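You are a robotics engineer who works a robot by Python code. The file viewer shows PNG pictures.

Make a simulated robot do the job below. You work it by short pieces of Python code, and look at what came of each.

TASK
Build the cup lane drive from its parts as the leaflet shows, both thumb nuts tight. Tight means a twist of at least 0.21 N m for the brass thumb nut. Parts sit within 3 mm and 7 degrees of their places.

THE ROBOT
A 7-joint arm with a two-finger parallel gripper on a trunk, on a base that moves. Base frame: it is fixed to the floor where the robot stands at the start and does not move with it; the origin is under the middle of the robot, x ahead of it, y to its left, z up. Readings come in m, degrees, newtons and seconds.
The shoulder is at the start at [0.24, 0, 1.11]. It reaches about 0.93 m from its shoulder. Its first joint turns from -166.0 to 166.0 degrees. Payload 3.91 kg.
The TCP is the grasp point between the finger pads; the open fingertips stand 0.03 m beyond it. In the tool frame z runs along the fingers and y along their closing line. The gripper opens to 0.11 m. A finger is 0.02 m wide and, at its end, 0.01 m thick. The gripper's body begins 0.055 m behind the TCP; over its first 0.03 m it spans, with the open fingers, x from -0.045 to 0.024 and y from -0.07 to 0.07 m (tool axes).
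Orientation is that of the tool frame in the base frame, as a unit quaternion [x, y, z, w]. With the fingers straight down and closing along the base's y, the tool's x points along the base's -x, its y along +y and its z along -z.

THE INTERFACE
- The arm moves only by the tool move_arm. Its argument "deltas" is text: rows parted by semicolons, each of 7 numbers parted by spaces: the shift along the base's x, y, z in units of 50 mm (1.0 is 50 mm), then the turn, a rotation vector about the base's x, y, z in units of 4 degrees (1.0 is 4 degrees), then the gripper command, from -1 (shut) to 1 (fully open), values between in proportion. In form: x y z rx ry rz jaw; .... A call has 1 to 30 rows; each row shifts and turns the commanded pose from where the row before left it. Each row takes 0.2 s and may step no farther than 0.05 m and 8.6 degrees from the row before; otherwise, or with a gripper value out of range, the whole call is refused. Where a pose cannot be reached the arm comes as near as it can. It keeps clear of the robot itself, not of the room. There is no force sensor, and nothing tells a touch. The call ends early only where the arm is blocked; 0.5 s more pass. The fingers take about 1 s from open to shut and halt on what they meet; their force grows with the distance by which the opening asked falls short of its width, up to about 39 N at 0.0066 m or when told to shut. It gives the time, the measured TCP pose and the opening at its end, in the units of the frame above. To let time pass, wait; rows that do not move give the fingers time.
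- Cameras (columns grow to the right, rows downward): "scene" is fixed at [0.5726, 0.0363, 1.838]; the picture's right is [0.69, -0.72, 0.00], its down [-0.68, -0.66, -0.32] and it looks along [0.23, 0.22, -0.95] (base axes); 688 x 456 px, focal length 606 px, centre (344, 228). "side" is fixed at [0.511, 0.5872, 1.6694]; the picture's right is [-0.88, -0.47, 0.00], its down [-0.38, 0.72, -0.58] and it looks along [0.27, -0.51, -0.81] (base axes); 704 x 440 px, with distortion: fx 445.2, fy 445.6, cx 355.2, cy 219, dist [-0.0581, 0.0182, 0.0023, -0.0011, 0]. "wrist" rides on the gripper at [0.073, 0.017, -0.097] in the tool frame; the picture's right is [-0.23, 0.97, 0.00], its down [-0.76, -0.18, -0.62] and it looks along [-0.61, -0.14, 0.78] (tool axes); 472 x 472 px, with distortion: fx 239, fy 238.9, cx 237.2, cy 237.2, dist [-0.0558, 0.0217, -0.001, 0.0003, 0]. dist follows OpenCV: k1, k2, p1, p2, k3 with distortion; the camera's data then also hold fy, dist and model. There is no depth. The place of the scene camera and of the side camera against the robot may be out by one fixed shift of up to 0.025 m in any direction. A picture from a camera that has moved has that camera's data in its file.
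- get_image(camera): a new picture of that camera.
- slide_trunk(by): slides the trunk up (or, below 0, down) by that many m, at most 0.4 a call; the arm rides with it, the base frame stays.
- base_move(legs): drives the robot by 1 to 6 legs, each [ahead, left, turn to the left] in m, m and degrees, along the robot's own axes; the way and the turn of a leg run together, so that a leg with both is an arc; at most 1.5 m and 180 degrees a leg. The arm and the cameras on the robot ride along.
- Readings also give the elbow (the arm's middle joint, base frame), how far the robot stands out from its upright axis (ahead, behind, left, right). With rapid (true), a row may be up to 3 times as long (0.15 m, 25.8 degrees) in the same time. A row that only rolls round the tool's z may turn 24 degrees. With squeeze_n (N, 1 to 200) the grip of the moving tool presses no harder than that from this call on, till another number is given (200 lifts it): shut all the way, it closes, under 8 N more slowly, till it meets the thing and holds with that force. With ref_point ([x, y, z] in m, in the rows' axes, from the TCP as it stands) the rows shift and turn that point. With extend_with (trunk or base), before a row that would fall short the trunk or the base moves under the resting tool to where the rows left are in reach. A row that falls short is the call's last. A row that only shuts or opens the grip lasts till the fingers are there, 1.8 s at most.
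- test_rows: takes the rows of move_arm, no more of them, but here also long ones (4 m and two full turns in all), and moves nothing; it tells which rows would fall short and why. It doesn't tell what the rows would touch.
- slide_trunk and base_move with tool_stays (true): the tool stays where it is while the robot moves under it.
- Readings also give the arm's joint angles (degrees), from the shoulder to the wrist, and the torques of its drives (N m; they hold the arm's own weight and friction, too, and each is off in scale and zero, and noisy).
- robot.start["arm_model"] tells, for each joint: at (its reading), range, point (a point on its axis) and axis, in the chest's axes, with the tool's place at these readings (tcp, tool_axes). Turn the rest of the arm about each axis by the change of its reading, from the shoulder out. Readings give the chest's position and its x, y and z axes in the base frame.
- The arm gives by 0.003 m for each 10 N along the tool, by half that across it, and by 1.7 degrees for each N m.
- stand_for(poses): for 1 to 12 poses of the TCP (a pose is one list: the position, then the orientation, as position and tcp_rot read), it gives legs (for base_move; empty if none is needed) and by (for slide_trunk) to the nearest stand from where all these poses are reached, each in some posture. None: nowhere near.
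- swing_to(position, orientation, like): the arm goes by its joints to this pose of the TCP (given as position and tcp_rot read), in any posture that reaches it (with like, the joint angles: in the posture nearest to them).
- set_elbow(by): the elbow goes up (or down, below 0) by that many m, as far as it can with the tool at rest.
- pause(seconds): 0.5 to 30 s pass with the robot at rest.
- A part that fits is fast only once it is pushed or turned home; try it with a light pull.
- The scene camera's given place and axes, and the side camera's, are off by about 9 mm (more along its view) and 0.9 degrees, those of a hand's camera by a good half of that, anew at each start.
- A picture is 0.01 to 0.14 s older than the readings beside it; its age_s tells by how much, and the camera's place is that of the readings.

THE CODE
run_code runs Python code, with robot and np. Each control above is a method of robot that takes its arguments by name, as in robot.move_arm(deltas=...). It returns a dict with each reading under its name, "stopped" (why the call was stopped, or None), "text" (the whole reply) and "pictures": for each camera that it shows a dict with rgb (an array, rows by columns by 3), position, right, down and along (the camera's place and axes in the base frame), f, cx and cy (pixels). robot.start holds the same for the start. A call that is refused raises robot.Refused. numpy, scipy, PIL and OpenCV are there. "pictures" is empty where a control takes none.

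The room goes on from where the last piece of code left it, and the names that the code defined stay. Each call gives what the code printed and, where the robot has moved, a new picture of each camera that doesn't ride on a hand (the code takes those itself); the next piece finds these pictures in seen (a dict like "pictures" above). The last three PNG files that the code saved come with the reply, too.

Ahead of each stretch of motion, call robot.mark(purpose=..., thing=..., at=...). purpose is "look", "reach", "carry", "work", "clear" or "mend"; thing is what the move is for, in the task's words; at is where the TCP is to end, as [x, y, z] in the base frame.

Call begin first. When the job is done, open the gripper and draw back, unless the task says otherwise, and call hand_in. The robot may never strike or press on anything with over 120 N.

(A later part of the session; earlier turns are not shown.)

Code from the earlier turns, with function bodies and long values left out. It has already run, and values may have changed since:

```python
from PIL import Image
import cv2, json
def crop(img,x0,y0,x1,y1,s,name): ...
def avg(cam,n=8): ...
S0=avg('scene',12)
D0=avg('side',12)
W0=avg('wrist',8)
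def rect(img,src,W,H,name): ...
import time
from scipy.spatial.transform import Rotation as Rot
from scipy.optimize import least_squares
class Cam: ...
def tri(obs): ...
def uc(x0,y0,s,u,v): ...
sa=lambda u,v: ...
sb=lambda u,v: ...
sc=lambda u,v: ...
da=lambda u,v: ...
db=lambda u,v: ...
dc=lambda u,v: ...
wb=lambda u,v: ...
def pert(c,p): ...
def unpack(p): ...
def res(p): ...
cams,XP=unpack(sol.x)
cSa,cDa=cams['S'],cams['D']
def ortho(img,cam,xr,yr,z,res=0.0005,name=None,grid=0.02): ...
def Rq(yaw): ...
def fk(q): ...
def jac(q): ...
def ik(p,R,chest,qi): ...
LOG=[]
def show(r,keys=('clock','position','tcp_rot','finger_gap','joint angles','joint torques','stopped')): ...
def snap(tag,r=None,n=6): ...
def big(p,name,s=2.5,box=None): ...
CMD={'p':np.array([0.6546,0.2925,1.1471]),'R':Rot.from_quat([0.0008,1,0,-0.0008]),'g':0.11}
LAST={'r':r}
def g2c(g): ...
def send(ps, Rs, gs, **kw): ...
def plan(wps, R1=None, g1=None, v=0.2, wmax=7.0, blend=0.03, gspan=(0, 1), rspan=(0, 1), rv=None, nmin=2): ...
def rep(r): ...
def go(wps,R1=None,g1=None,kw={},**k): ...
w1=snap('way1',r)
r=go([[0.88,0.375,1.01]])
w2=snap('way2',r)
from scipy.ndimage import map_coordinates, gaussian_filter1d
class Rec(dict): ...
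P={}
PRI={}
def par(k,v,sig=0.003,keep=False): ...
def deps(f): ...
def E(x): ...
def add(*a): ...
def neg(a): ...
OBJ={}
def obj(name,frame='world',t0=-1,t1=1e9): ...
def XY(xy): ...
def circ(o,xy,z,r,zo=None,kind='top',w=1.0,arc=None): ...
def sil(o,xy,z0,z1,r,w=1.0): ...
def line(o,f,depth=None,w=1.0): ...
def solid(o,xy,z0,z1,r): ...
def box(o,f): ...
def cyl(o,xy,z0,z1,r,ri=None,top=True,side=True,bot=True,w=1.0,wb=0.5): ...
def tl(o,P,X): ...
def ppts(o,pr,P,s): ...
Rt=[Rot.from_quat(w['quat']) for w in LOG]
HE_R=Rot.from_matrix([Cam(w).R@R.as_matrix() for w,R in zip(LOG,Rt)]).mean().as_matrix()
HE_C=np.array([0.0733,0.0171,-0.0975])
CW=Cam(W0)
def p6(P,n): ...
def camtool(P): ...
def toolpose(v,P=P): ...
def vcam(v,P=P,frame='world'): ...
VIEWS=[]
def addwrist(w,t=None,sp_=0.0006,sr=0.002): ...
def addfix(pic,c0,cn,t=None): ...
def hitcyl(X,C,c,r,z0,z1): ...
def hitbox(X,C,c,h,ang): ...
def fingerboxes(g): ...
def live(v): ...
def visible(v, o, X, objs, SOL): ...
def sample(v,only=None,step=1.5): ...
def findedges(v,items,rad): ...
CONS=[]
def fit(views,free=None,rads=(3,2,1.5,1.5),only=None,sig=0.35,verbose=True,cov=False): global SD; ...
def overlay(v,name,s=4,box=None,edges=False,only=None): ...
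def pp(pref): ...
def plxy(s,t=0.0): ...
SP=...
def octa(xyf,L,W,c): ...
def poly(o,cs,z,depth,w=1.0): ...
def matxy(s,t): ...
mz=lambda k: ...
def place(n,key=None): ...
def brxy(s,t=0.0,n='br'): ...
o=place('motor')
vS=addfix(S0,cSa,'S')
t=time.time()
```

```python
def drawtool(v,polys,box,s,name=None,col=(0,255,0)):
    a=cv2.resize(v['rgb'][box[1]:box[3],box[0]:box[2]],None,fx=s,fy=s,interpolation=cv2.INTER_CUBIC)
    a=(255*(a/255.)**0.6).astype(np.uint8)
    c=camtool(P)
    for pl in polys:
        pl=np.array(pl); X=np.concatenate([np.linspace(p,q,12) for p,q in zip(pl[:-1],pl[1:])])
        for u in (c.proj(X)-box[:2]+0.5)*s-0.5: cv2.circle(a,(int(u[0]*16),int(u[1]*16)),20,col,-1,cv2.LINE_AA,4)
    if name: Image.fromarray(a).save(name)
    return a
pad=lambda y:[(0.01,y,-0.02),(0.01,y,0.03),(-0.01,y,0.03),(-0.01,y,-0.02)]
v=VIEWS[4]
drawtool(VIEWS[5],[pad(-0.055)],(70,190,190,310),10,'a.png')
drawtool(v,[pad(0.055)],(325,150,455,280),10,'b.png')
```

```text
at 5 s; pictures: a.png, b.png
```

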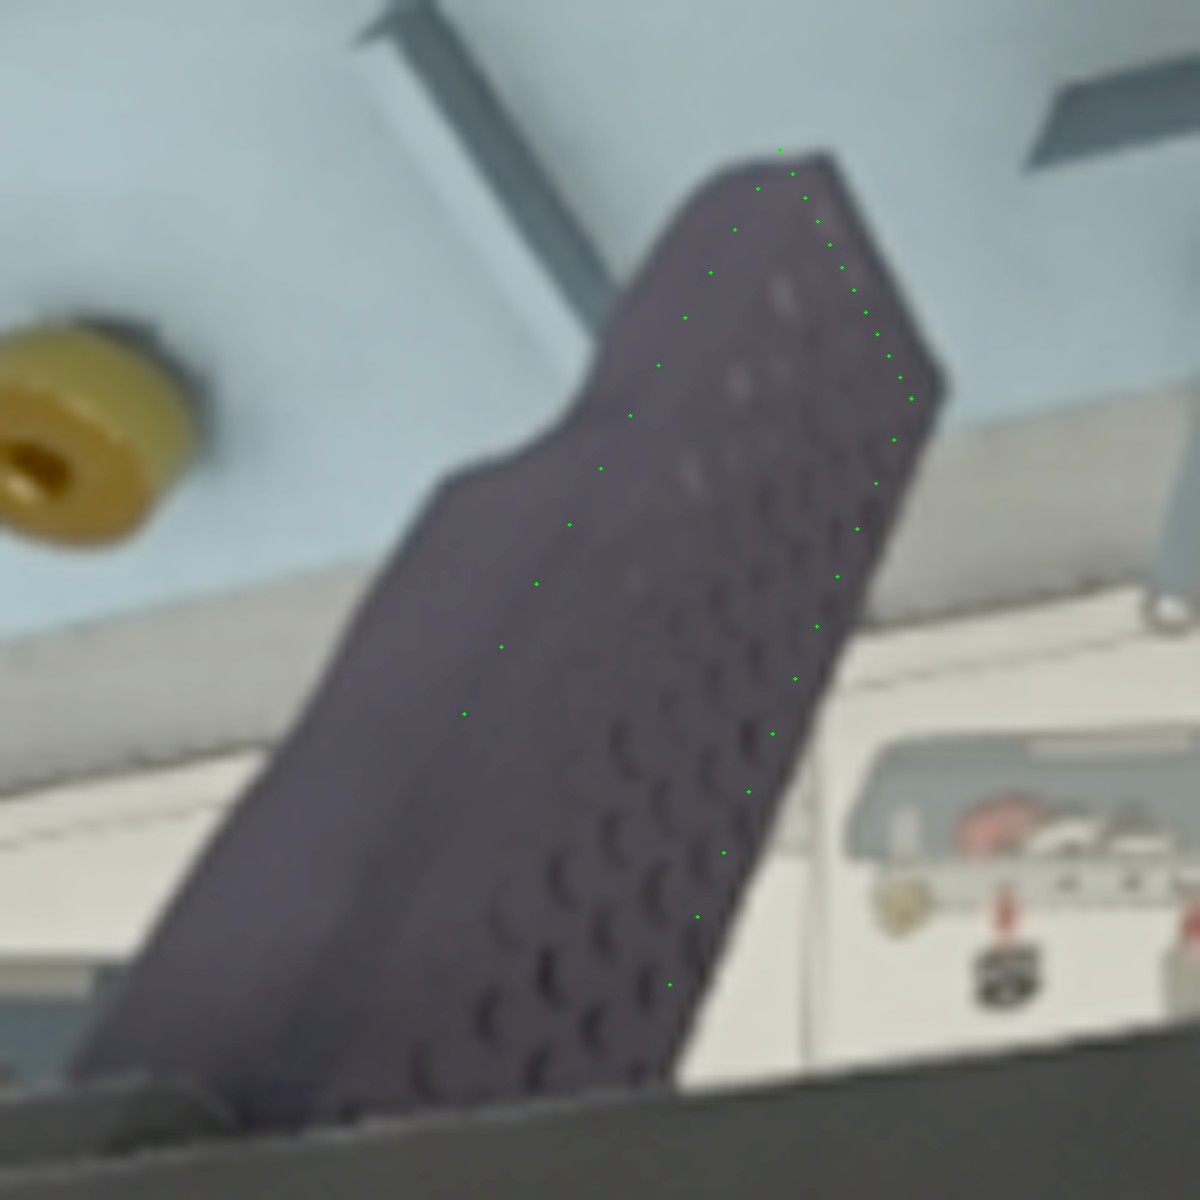

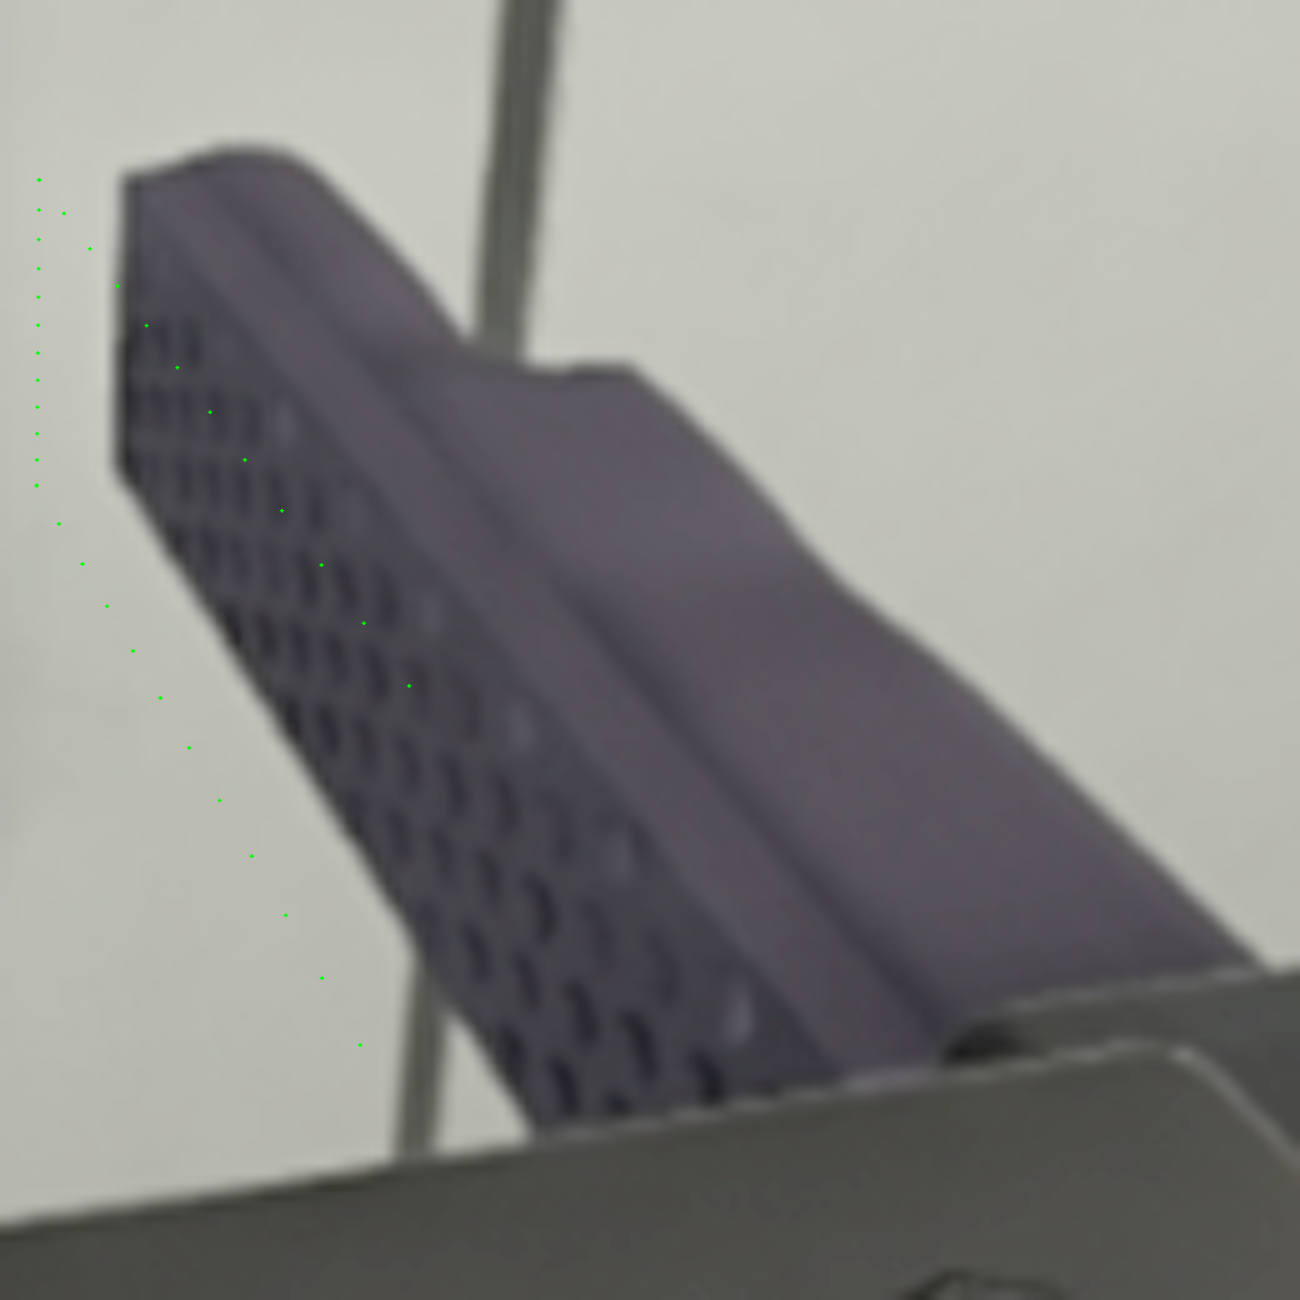

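```python
_vis0=visible
def visible(v,o,X,objs,SOL):
    if o['name'].startswith('fingers'): return np.ones(len(X),bool)
    return _vis0(v,o,X,objs,SOL)
par('f.w',0.0095,0.001); par('f.w2',0.0105,0.001); par('f.z',0.03,0.0003)
def addfingers(v,w=1.0):
    o=obj('fingers'+v['n'],'tool',v['t'],v['t']); g=v['gap']
    for s in(-1,1):
        y=s*g/2
        if s<0 or g>0.04:
            line(o,lambda P,y=y:(np.array([P['f.w'],y,P['f.z']]),np.array([-P['f.w'],y,P['f.z']])),w=w)
            if g>0.04: line(o,lambda P,y=y:(np.array([-P['f.w'],y,P['f.z']]),np.array([-P['f.w2'],y,-0.015])),w=w)
        line(o,lambda P,y=y,s=s:(np.array([P['f.w'],y-s*0.0003,P['f.z']]),np.array([P['f.w'],y+s*0.0042,P['f.z']])),w=w)
for v in VIEWS[2:]: addfingers(v)
# start from the corner points
cs=[((0.0095,-0.055,0.03),uc(70,190,10,828,148)),((-0.0095,-0.055,0.03),uc(70,190,10,950,388)),((0.0095,0.055,0.03),uc(325,150,10,122,176)),((-0.0095,0.055,0.03),uc(325,150,10,115,470))]
he0=p6(P,'he').copy()
def f(x):
    Q=dict(P); Q['he.x'],Q['he.y'],Q['he.z']=x; c=camtool(Q); return np.concatenate([c.proj(np.array(a))-b for a,b in cs])
s=least_squares(f,he0[:3]); print(s.x,s.fun)
d=s.x-he0[:3]; P['he.x'],P['he.y'],P['he.z']=s.x
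dw=np.array([-d[0],d[1],-d[2]])
for k in list(P):
    if k.startswith('he.') or k.startswith('v'): continue
    if k.endswith('.x'): P[k]+=dw[0]; PRI[k]=(P[k],0.01)
    if k.endswith('.y'): P[k]+=dw[1]; PRI[k]=(P[k],0.01)
for k in('pl.z','mat.z','S.z','D.z'): P[k]+=dw[2]; PRI[k]=(P[k],0.01)
for k in 'xyz': PRI['he.'+k]=(0,0.005)
P['red.h']=0.0175;P['red.x']-=0.001; P['cap.z']=0.013; P['cap.x']-=0.001
fit(VIEWS,rads=(3,2,1.5,1.5)); pp('he. f. pl. mat. post wash blk nut gw red cap ax')
a=overlay(VIEWS[5],'a.png',4,(100,140,440,310),True)
```

```text
[-0.0011 -0.0038  0.0016] [-0.047   0.1031  0.1356  0.1602  0.0705 -0.2139 -0.1511 -0.0144]
rad 3 n 3927 mad px 0.193 N 147
rad 2 n 3916 mad px 0.171 N 147
rad 1.5 n 3899 mad px 0.167 N 147
rad 1.5 n 3892 mad px 0.166 N 147
he.x=-1.01(0.22)  he.rx=7.41(0.98)  he.y=-3.60(0.19)  he.ry=-3.12(1.61)  he.z=1.21(0.35)  he.rz=-4.39(1.00)  he.f=0.23(0.88)  he.cx=69.48(242.69)  he.cy=-6.74(260.78)  pl.x=664.15(0.38)  pl.y=303.49(0.36)  pl.a=75.47(1.36)  pl.z=878.90(0.79)  pl.L=124.59(0.26)  pl.W=44.84(0.11)  pl.c=8.02(0.21)  pl.s=99.58(0.23)  pl.h2=-11.97(0.10)  pl.d=33.57(0.11)  pl.rh=3.74(0.05)  pl.rs=3.72(0.05)  pl.hs=58.50(3.00)  mat.x=883.48(0.69)  mat.y=91.17(0.72)  mat.a=32.15(1.40)  mat.z=867.43(0.88)  mat.L=331.33(0.75)  mat.W=88.02(0.23)  post.h=36.30(0.31)  post.r=8.53(0.04)  post.ri=4.88(0.05)  wash.h=4.65(0.31)  wash.r=6.30(0.08)  wash.ri=4.07(0.08)  blk.h=12.27(0.32)  blk.r=6.20(0.08)  blk.ri=3.50(0.00)  nut.z=16.67(0.30)  nut.h=11.60(0.37)  nut.r=13.63(0.06)  nut.ri=4.44(0.10)  gw.z=17.10(0.36)  gw.r=25.50(0.00)  gw.ri=2.89(0.09)  red.h=16.74(0.70)  red.t=8.00(0.00)  red.r=25.00(0.00)  red.rh=6.50(0.00)  cap.z=10.92(0.47)  cap.r=8.71(0.11)  ax.r=2.90(0.04)  ax.zs=55.52(0.53)  ax.zl=80.48(0.62)  post1.x=869.12(0.57)  post1.y=370.23(0.41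)  post2.x=833.10(0.51)  post2.y=298.92(0.39)  wash1.x=838.20(0.54)  wash1.y=356.45(0.40)  wash2.x=887.29(0.69)  wash2.y=110.72(0.68)  wash3.x=937.69(0.88)  wash3.y=12.09(0.89)  blk1.x=903.11(0.66)  blk1.y=331.94(0.43)  blk2.x=890.88(0.76)  blk2.y=19.70(0.87)  blk3.x=891.45(0.94)  blk3.y=-182.13(1.27)  nut1.x=840.58(0.54)  nut1.y=251.16(0.43)  nut2.x=935.78(0.74)  nut2.y=151.10(0.62)  gw1.x=846.36(0.59)  gw1.y=171.71(0.57)  gw2.x=910.80(0.90)  gw2.y=-108.01(1.12)  red.x=839.65(0.72)  red.y=79.86(0.85)  cap.x=927.61(0.79)  cap.y=76.75(0.83)  ax1.x=933.83(0.77)  ax1.y=391.05(0.46)  ax1.tx=0.51(9.54)  ax1.ty=-1.38(6.63)  ax2.x=935.00(0.74)  ax2.y=351.43(0.45)  ax2.tx=-1.23(9.41)  ax2.ty=2.10(6.61)  ax3.x=936.72(0.71)  ax3.y=311.50(0.45)  ax3.tx=-0.20(7.95)  ax3.ty=0.42(4.84)  f.w=9.42(0.06)  f.w2=9.37(0.12)  f.z=30.00(0.30)
at 5 s; pictures: a.png
```

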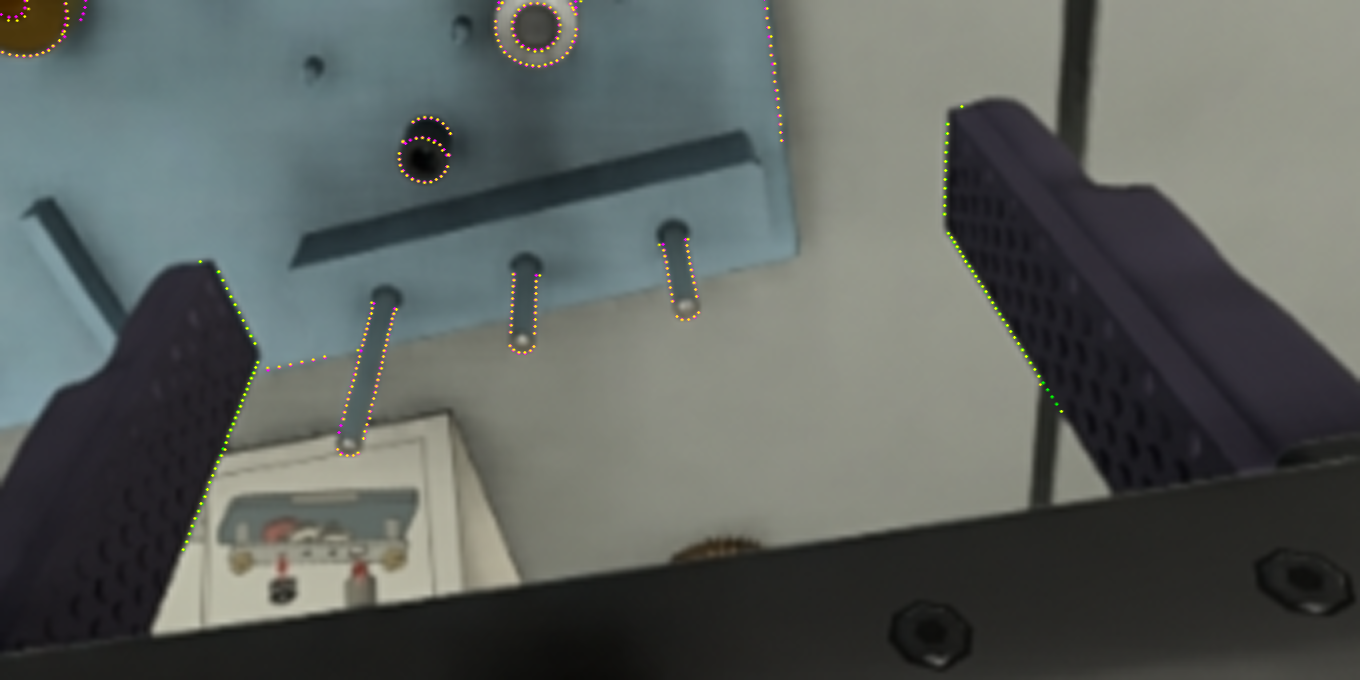

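```python
def offs(v):
    p,R=toolpose(v); cp,cq=v['w']['cmd']
    return p-cp,(Rot.from_matrix(R)*Rot.from_quat(cq).inv()).as_rotvec()
for v in VIEWS[4:]: print(offs(v))
c=camtool(P)
for u in [(245,146),(300,158),(420,280),(468,343),(540,368),(630,364),(740,462),(835,575),(960,670),(1260,965)]:
    d=c.ray(uc(325,150,10,*u)); 
    print([np.round((c.C+d*(x-c.C[0])/d[0]-[0,0.055,0])*1000,1) for x in(0.0095,0.005)])
OFF={'p':offs(VIEWS[5])[0],'r':offs(VIEWS[5])[1]}
def look(tag,r=None,free=None,rads=(3,2,1.5),only=None,pre=None,verbose=False):
    w=snap(tag,r or LAST['r']); v=addwrist(w)
    # start from the commanded pose plus the last known offset
    p=CMD['p']+OFF['p']; R=(Rot.from_rotvec(OFF['r'])*CMD['R']).as_matrix()
    if np.linalg.norm(p-v['p0'])<0.002:
        for k,x in zip('xyz',p-v['p0']): P[v['n']+'.'+k]=x*0.7
    if pre: pre(v)
    fit([v],free=lambda k:k.startswith(v['n']+'.') or (free is not None and free(k)),rads=rads,only=only,verbose=verbose)
    o=offs(v); print(v['n'],tag,'true',toolpose(v)[0],'off mm',np.round(o[0]*1000,2),'deg',np.round(np.degrees(o[1]),2),'sd',[round(SD[v['n']+'.'+k]*1000,2) for k in 'xyz'],'mad',round(float(np.median(np.abs(np.concatenate([i['r'][i['wt']>0.3] for i in v['items']]))))*1.48,2))
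    return v
ax=np.array([P['ax1.x'],P['ax1.y']])
r=go([np.r_[ax,0.985]-OFF['p'],np.r_[ax,0.966]-OFF['p']],g1=0.022,v=0.12)
v=look('ax1 hover'); overlay(v,'a.png',4,(0,0,340,300))
```

```text
(array([-0.0024, -0.0008,  0.0004]), array([-0.0004,  0.0032, -0.002 ]))
(array([-0.0019,  0.0003,  0.0006]), array([-0.0007,  0.0035, -0.0012]))
[array([ 9.5,  6.9, 30.1]), array([ 5. , 10.4, 39.2])]
[array([ 9.5,  8.9, 27.4]), array([ 5. , 12.5, 36.3])]
[array([ 9.5,  9. , 12.2]), array([ 5. , 12.6, 20. ])]
[array([9.5, 8.5, 5.6]), array([ 5. , 12.1, 12.9])]
[array([ 9.5, 10.3,  2.3]), array([ 5. , 14. ,  9.4])]
[array([ 9.5, 13.8,  1.3]), array([ 5. , 17.8,  8.3])]
[array([ 9.5, 14.1, -7.8]), array([ 5. , 18.1, -1.5])]
[array([  9.5,  13.3, -16.6]), array([  5. ,  17.3, -10.9])]
[array([  9.5,  14.2, -23.5]), array([  5. ,  18.1, -18.3])]
[array([  9.5,  13.9, -40.2]), array([  5. ,  17.9, -36.2])]
t 6.2 cmd [0.9358 0.3908 0.9654] err mm [ 0.2 -1.  -1.2] rot [ 0.23  0.23 -0.  ] gap 0.0216 q [2.1, 96.7, -90.5, 66.3, -83.5, 92.0, -115.7] tau [0.86, 19.28, 8.27, -0.96, 0.0, -0.1, -0.01] chest [0.29, 0.0597, 1.1093]
v6 ax1 hover true [0.9344 0.3896 0.9651] off mm [-1.35 -1.22 -0.33] deg [ 0.11  0.24 -0.09] sd [np.float64(0.07), np.float64(0.06), np.float64(0.13)] mad 0.39
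at 6 s; pictures: scene, side, a.png
```

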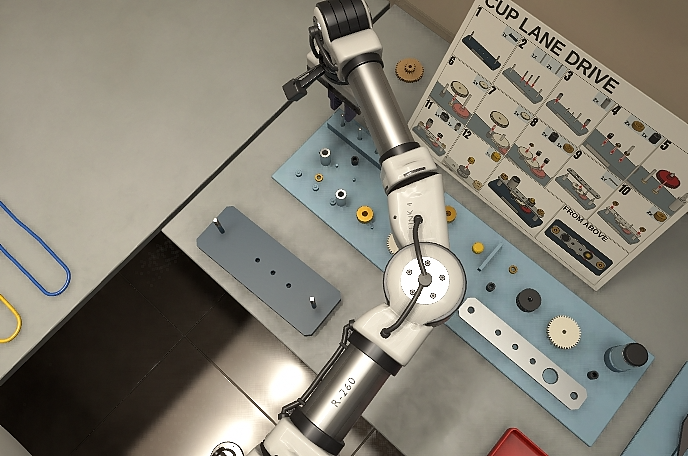

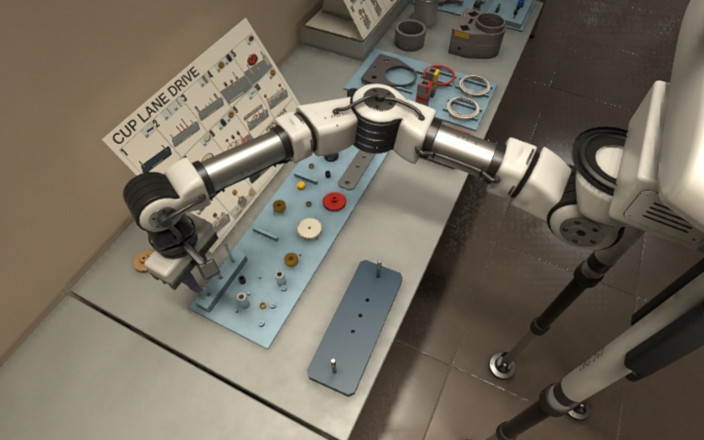

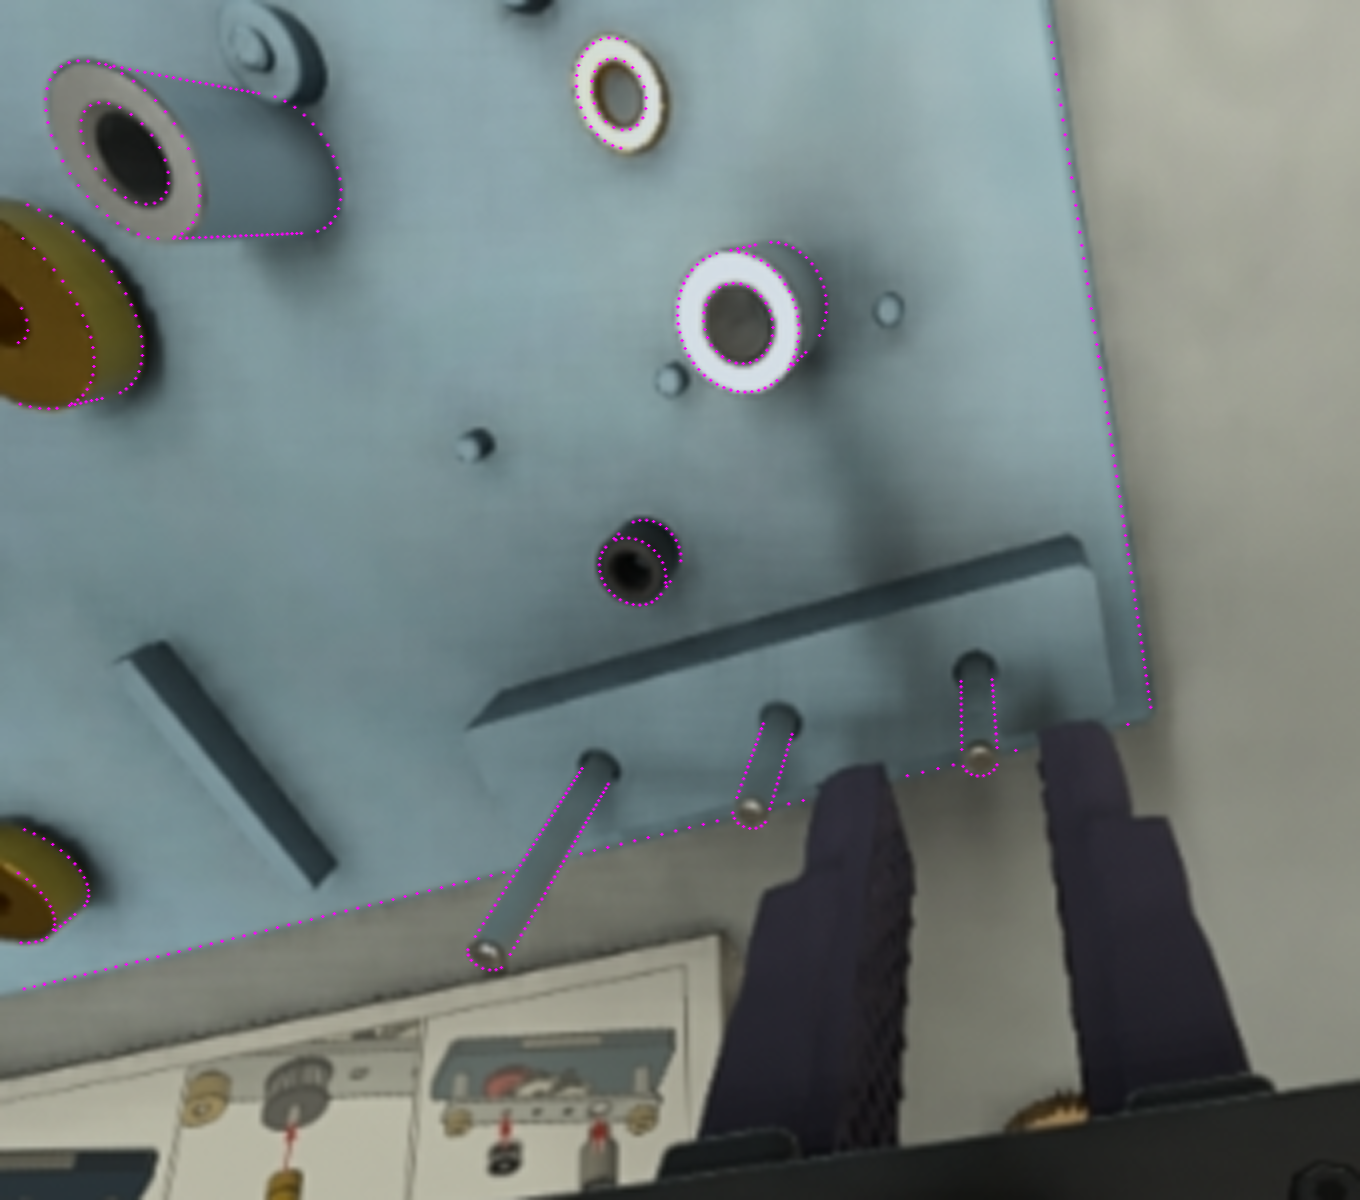

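```python
for fam,ns in {'post':('post1','post2'),'wash':('wash1','wash2','wash3'),'blk':('blk1','blk2','blk3'),'nut':('nut1','nut2'),'cap':('cap',)}.items():
    par(fam+'.rt',P[fam+'.r']-0.0002,0.001)
    for n in ns:
        for pr in OBJ[n]['prims']:
            if pr['t']=='circ' and pr['kind']=='top': pr['r']=E(fam+'.rt')
P['wash.r']=0.0067; P['wash.ri']=0.0037
fit(VIEWS,rads=(2,1.5,1.5)); pp('he. f. pl. mat. post wash blk nut gw red cap ax')
v=VIEWS[-1]; print(offs(v),toolpose(v)[0])
def setoff(v): OFF['p'],OFF['r']=offs(v)
setoff(v)
ax=np.array([P['ax1.x'],P['ax1.y']])
r=go([np.r_[ax,0.955]-OFF['p'],np.r_[ax,0.933]-OFF['p']],v=0.07)
v=look('ax1 down'); print(ax); overlay(v,'a.png',4,(0,0,340,300))
```

```text
rad 2 n 4426 mad px 0.176 N 158
rad 1.5 n 4448 mad px 0.168 N 158
rad 1.5 n 4441 mad px 0.168 N 158
he.x=-1.05(0.19)  he.rx=7.53(0.91)  he.y=-3.57(0.18)  he.ry=-2.89(1.41)  he.z=1.20(0.34)  he.rz=-4.33(0.94)  he.f=0.15(0.84)  he.cx=88.28(231.07)  he.cy=-10.40(253.69)  pl.x=664.36(0.34)  pl.y=303.56(0.34)  pl.a=75.66(1.26)  pl.z=878.01(0.69)  pl.L=124.91(0.23)  pl.W=44.95(0.10)  pl.c=8.04(0.21)  pl.s=99.81(0.20)  pl.h2=-11.99(0.10)  pl.d=33.66(0.11)  pl.rh=3.75(0.05)  pl.rs=3.73(0.05)  pl.hs=58.50(3.00)  mat.x=884.26(0.55)  mat.y=90.87(0.64)  mat.a=32.64(1.25)  mat.z=866.74(0.73)  mat.L=332.10(0.64)  mat.W=88.08(0.19)  post.h=36.10(0.25)  post.r=8.87(0.04)  post.ri=5.05(0.03)  wash.h=4.84(0.28)  wash.r=6.37(0.40)  wash.ri=3.93(0.04)  blk.h=12.81(0.28)  blk.r=6.21(0.09)  blk.ri=3.50(0.00)  nut.z=16.17(0.26)  nut.h=11.65(0.22)  nut.r=13.66(0.08)  nut.ri=4.51(0.08)  gw.z=16.92(0.35)  gw.r=25.50(0.00)  gw.ri=2.90(0.09)  red.h=16.64(0.69)  red.t=8.00(0.00)  red.r=25.00(0.00)  red.rh=6.50(0.00)  cap.z=10.53(0.44)  cap.r=8.70(0.23)  ax.r=2.90(0.03)  ax.zs=55.41(0.45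)  ax.zl=80.32(0.45)  post1.x=869.92(0.42)  post1.y=370.50(0.33)  post2.x=833.88(0.38)  post2.y=298.99(0.33)  wash1.x=838.90(0.39)  wash1.y=356.71(0.33)  wash2.x=887.98(0.55)  wash2.y=110.66(0.61)  wash3.x=938.39(0.73)  wash3.y=11.53(0.80)  blk1.x=903.58(0.48)  blk1.y=332.12(0.36)  blk2.x=891.42(0.63)  blk2.y=19.60(0.77)  blk3.x=892.05(0.82)  blk3.y=-182.85(1.12)  nut1.x=841.41(0.41)  nut1.y=251.09(0.38)  nut2.x=936.92(0.57)  nut2.y=150.55(0.55)  gw1.x=847.09(0.47)  gw1.y=171.52(0.52)  gw2.x=911.70(0.77)  gw2.y=-108.91(1.00)  red.x=840.32(0.62)  red.y=79.44(0.79)  cap.x=928.67(0.63)  cap.y=76.06(0.73)  ax1.x=934.64(0.58)  ax1.y=391.37(0.37)  ax1.tx=1.88(9.31)  ax1.ty=-0.64(6.01)  ax2.x=935.79(0.54)  ax2.y=351.73(0.36)  ax2.tx=-2.05(8.52)  ax2.ty=4.20(6.13)  ax3.x=937.52(0.51)  ax3.y=311.68(0.37)  ax3.tx=2.01(5.57)  ax3.ty=0.77(4.82)  f.w=9.42(0.06)  f.w2=9.38(0.11)  f.z=30.00(0.30)  post.rt=8.54(0.03)  wash.rt=6.31(0.05)  blk.rt=6.26(0.07)  nut.rt=13.73(0.05)  cap.rt=8.78(0.13)
(array([-0.0007, -0.0009, -0.0007]), array([ 0.003 ,  0.0036, -0.0013])) [0.9351 0.3899 0.9647]
t 7.5 cmd [0.9353 0.3923 0.9337] err mm [-0.3 -0.8 -0.4] rot [ 0.23  0.11 -0.  ] gap 0.0216 q [2.2, 94.4, -92.0, 67.0, -85.0, 89.6, -115.3] tau [0.58, 19.49, 8.39, -0.85, 0.07, 0.0, -0.03] chest [0.2899, 0.0597, 1.1093]
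v7 ax1 down true [0.9346 0.3913 0.9334] off mm [-0.72 -1.02 -0.28] deg [ 0.12  0.18 -0.11] sd [np.float64(0.05), np.float64(0.04), np.float64(0.11)] mad 0.24
[0.9346 0.3914]
at 8 s; pictures: scene, side, a.png
```

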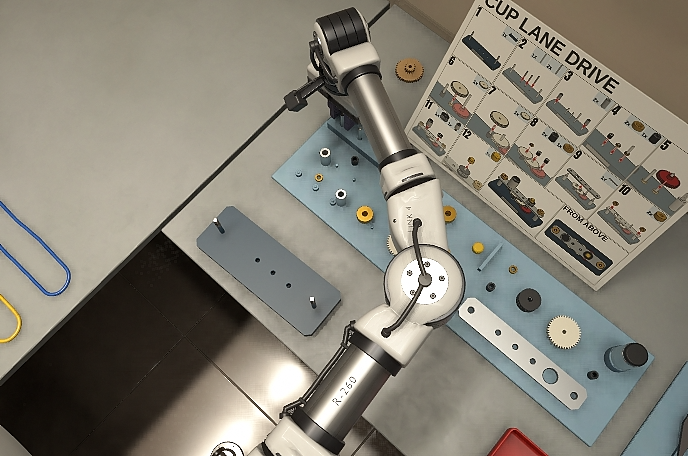

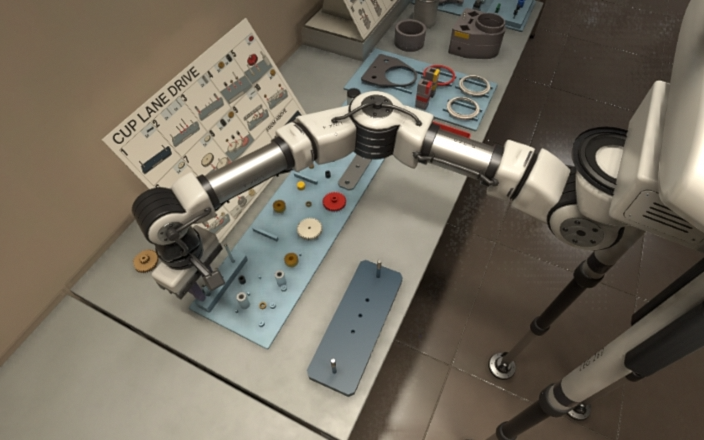

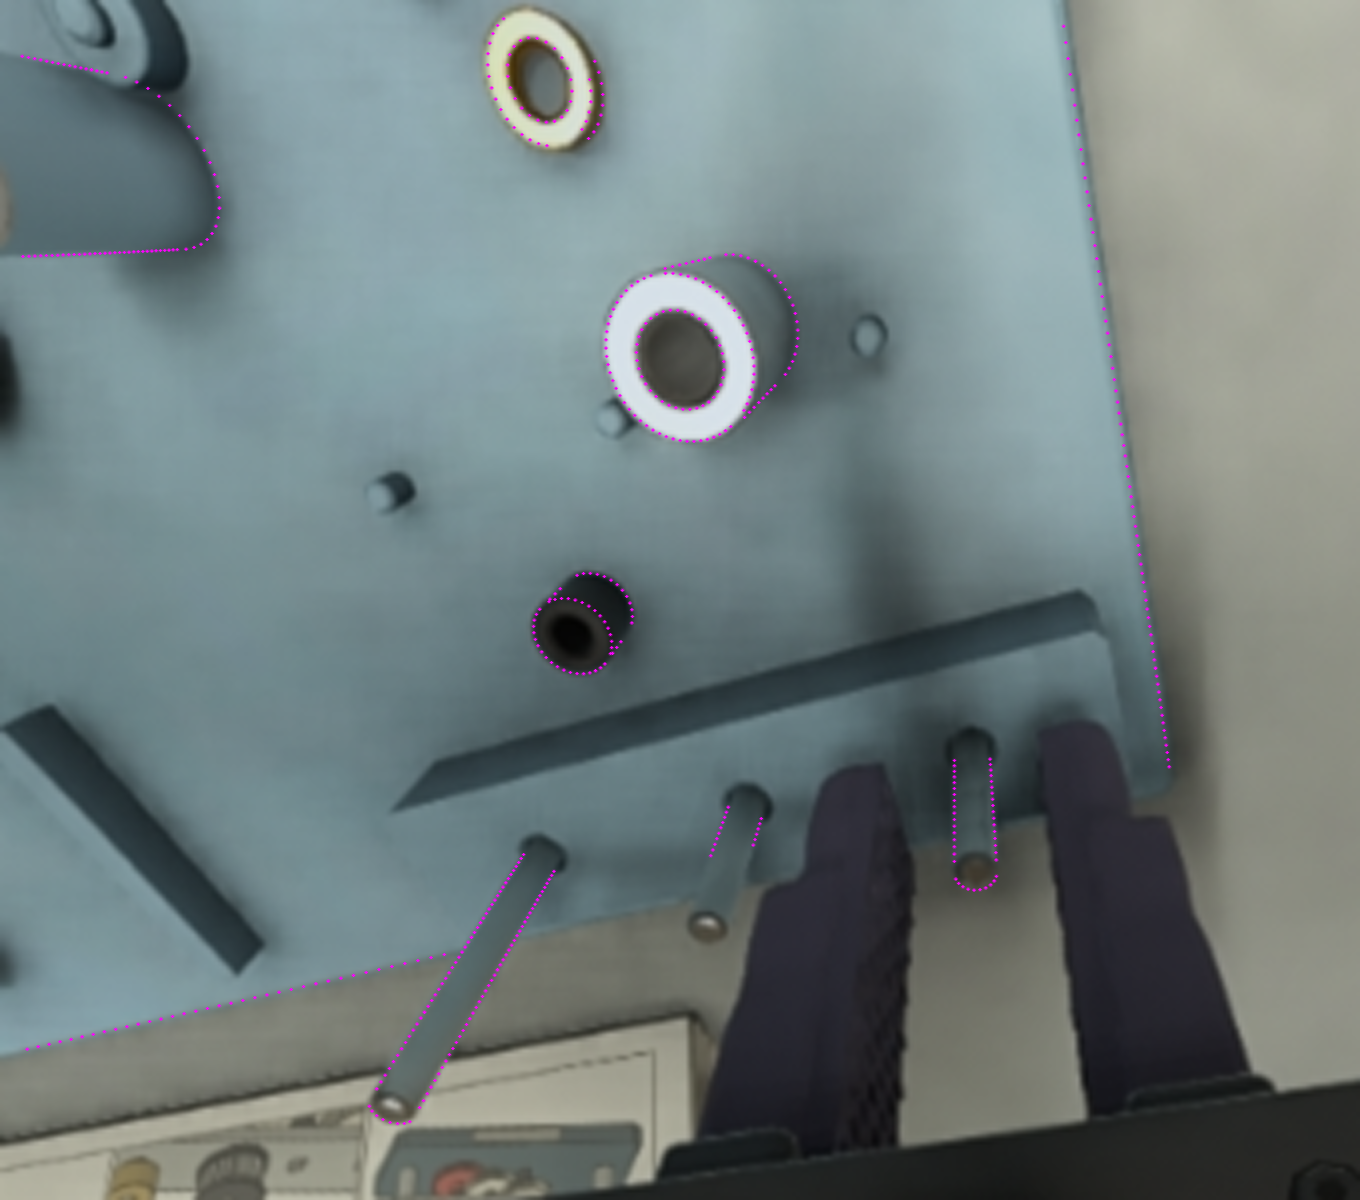

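```python
def grip(g,sq=None,extra=0):
    kw={} if sq is None else {'squeeze_n':sq}
    r=send([CMD['p'].copy()]*(1+extra),[CMD['R']]*(1+extra),[g]*(1+extra),**kw); rep(r); return r
setoff(v)
r=grip(0.0)
OBJ['ax1']['t1']=len(VIEWS)-1
v=look('ax1 gripped'); OBJ['ax1']['t1']=len(VIEWS)-1
overlay(v,'a.png',10,(190,160,300,270)); OBJ['ax1']['t1']=len(VIEWS)-2
```

```text
t 8.3 cmd [0.9353 0.3923 0.9337] err mm [-0.3 -0.9 -0.3] rot [ 0.23  0.11 -0.  ] gap 0.0045 q [2.2, 94.4, -92.0, 67.0, -85.0, 89.6, -115.2] tau [0.42, 18.97, 8.29, -1.1, 0.05, -0.01, -0.06] chest [0.29, 0.0597, 1.1093]
v8 ax1 gripped true [0.9346 0.3912 0.9335] off mm [-0.7  -1.05 -0.16] deg [ 0.12  0.18 -0.11] sd [np.float64(0.05), np.float64(0.04), np.float64(0.11)] mad 0.23
at 8 s; pictures: scene, side, a.png
```

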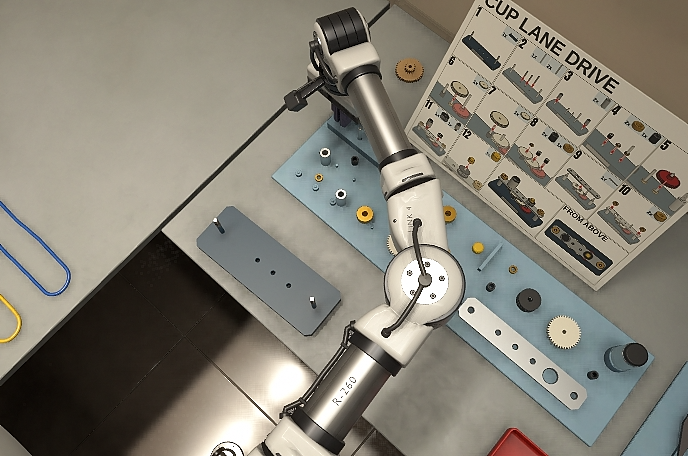

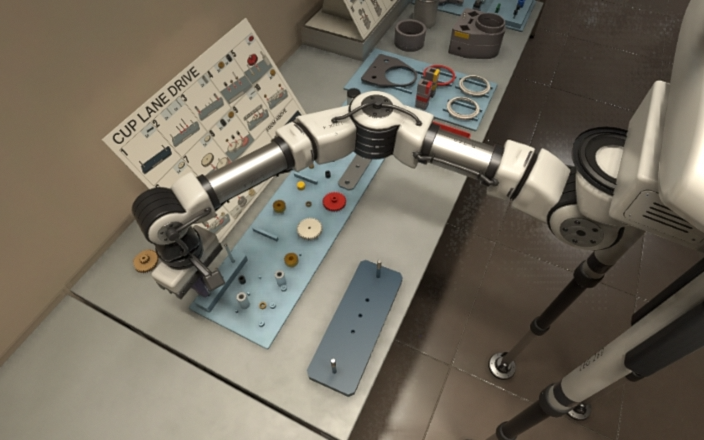

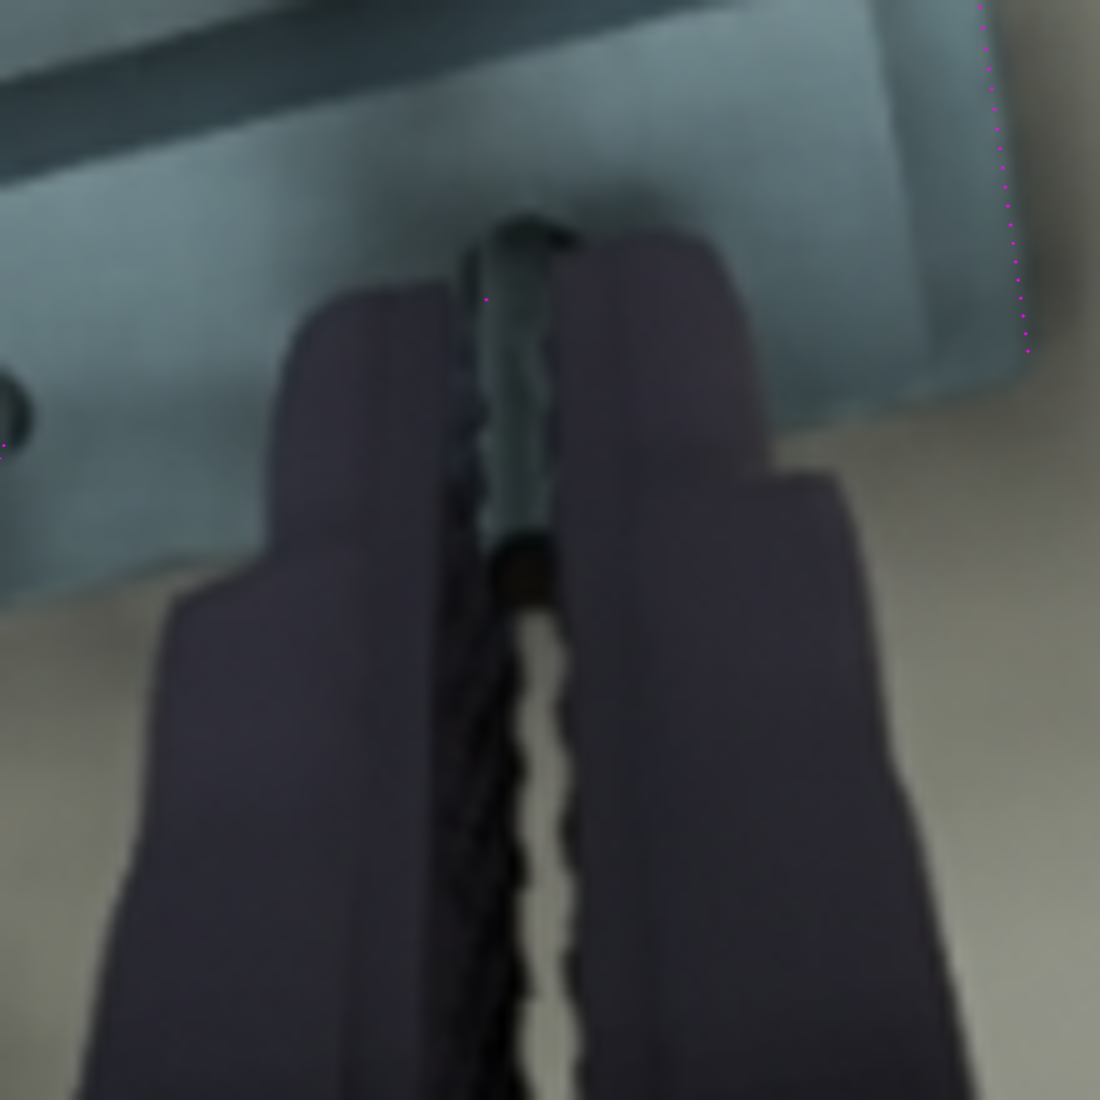

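```python
def intool(v,X):
    p,R=toolpose(v); return (np.asarray(X)-p)@R
def toworld(v,X):
    p,R=toolpose(v); return p+np.asarray(X)@R.T
vg=v
print('top',intool(vg,[P['ax1.x'],P['ax1.y'],P['mat.z']+P['ax.zs']]),'bottom',intool(vg,[P['ax1.x'],P['ax1.y'],P['mat.z']]))
h=SP['h1'](P)
robot.mark(purpose='carry',thing='short axle',at=[float(h[0]),float(h[1]),0.935])
c=CMD['p'].copy()
r=go([[c[0],c[1],1.005],np.r_[h,0.99]-OFF['p'],np.r_[h,0.958]-OFF['p']],v=0.2,blend=[0.03,0.02])
v=look('ax1 over h1'); overlay(v,'a.png',3,(0,0,472,310)); big(v['w'],'b.png',10,(190,120,300,250))
```

```text
top [-0.0001  0.0001  0.0114] bottom [-0.0002  0.      0.0668]
t 11.3 cmd [0.6634 0.3262 0.9583] err mm [-0.  -0.4 -0.4] rot [-0.11  0.11 -0.23] gap 0.0045 q [19.9, 100.2, -86.2, 126.7, -79.5, 87.0, -73.1] tau [0.71, 11.44, 8.04, -1.55, -0.04, -0.13, -0.1] chest [0.29, 0.0597, 1.1093]
v9 ax1 over h1 true [0.6626 0.3262 0.9585] off mm [-0.87 -0.02  0.23] deg [-0.08  0.23 -0.07] sd [np.float64(0.08), np.float64(0.1), np.float64(0.07)] mad 0.15
at 11 s; pictures: scene, side, a.png, b.png
```

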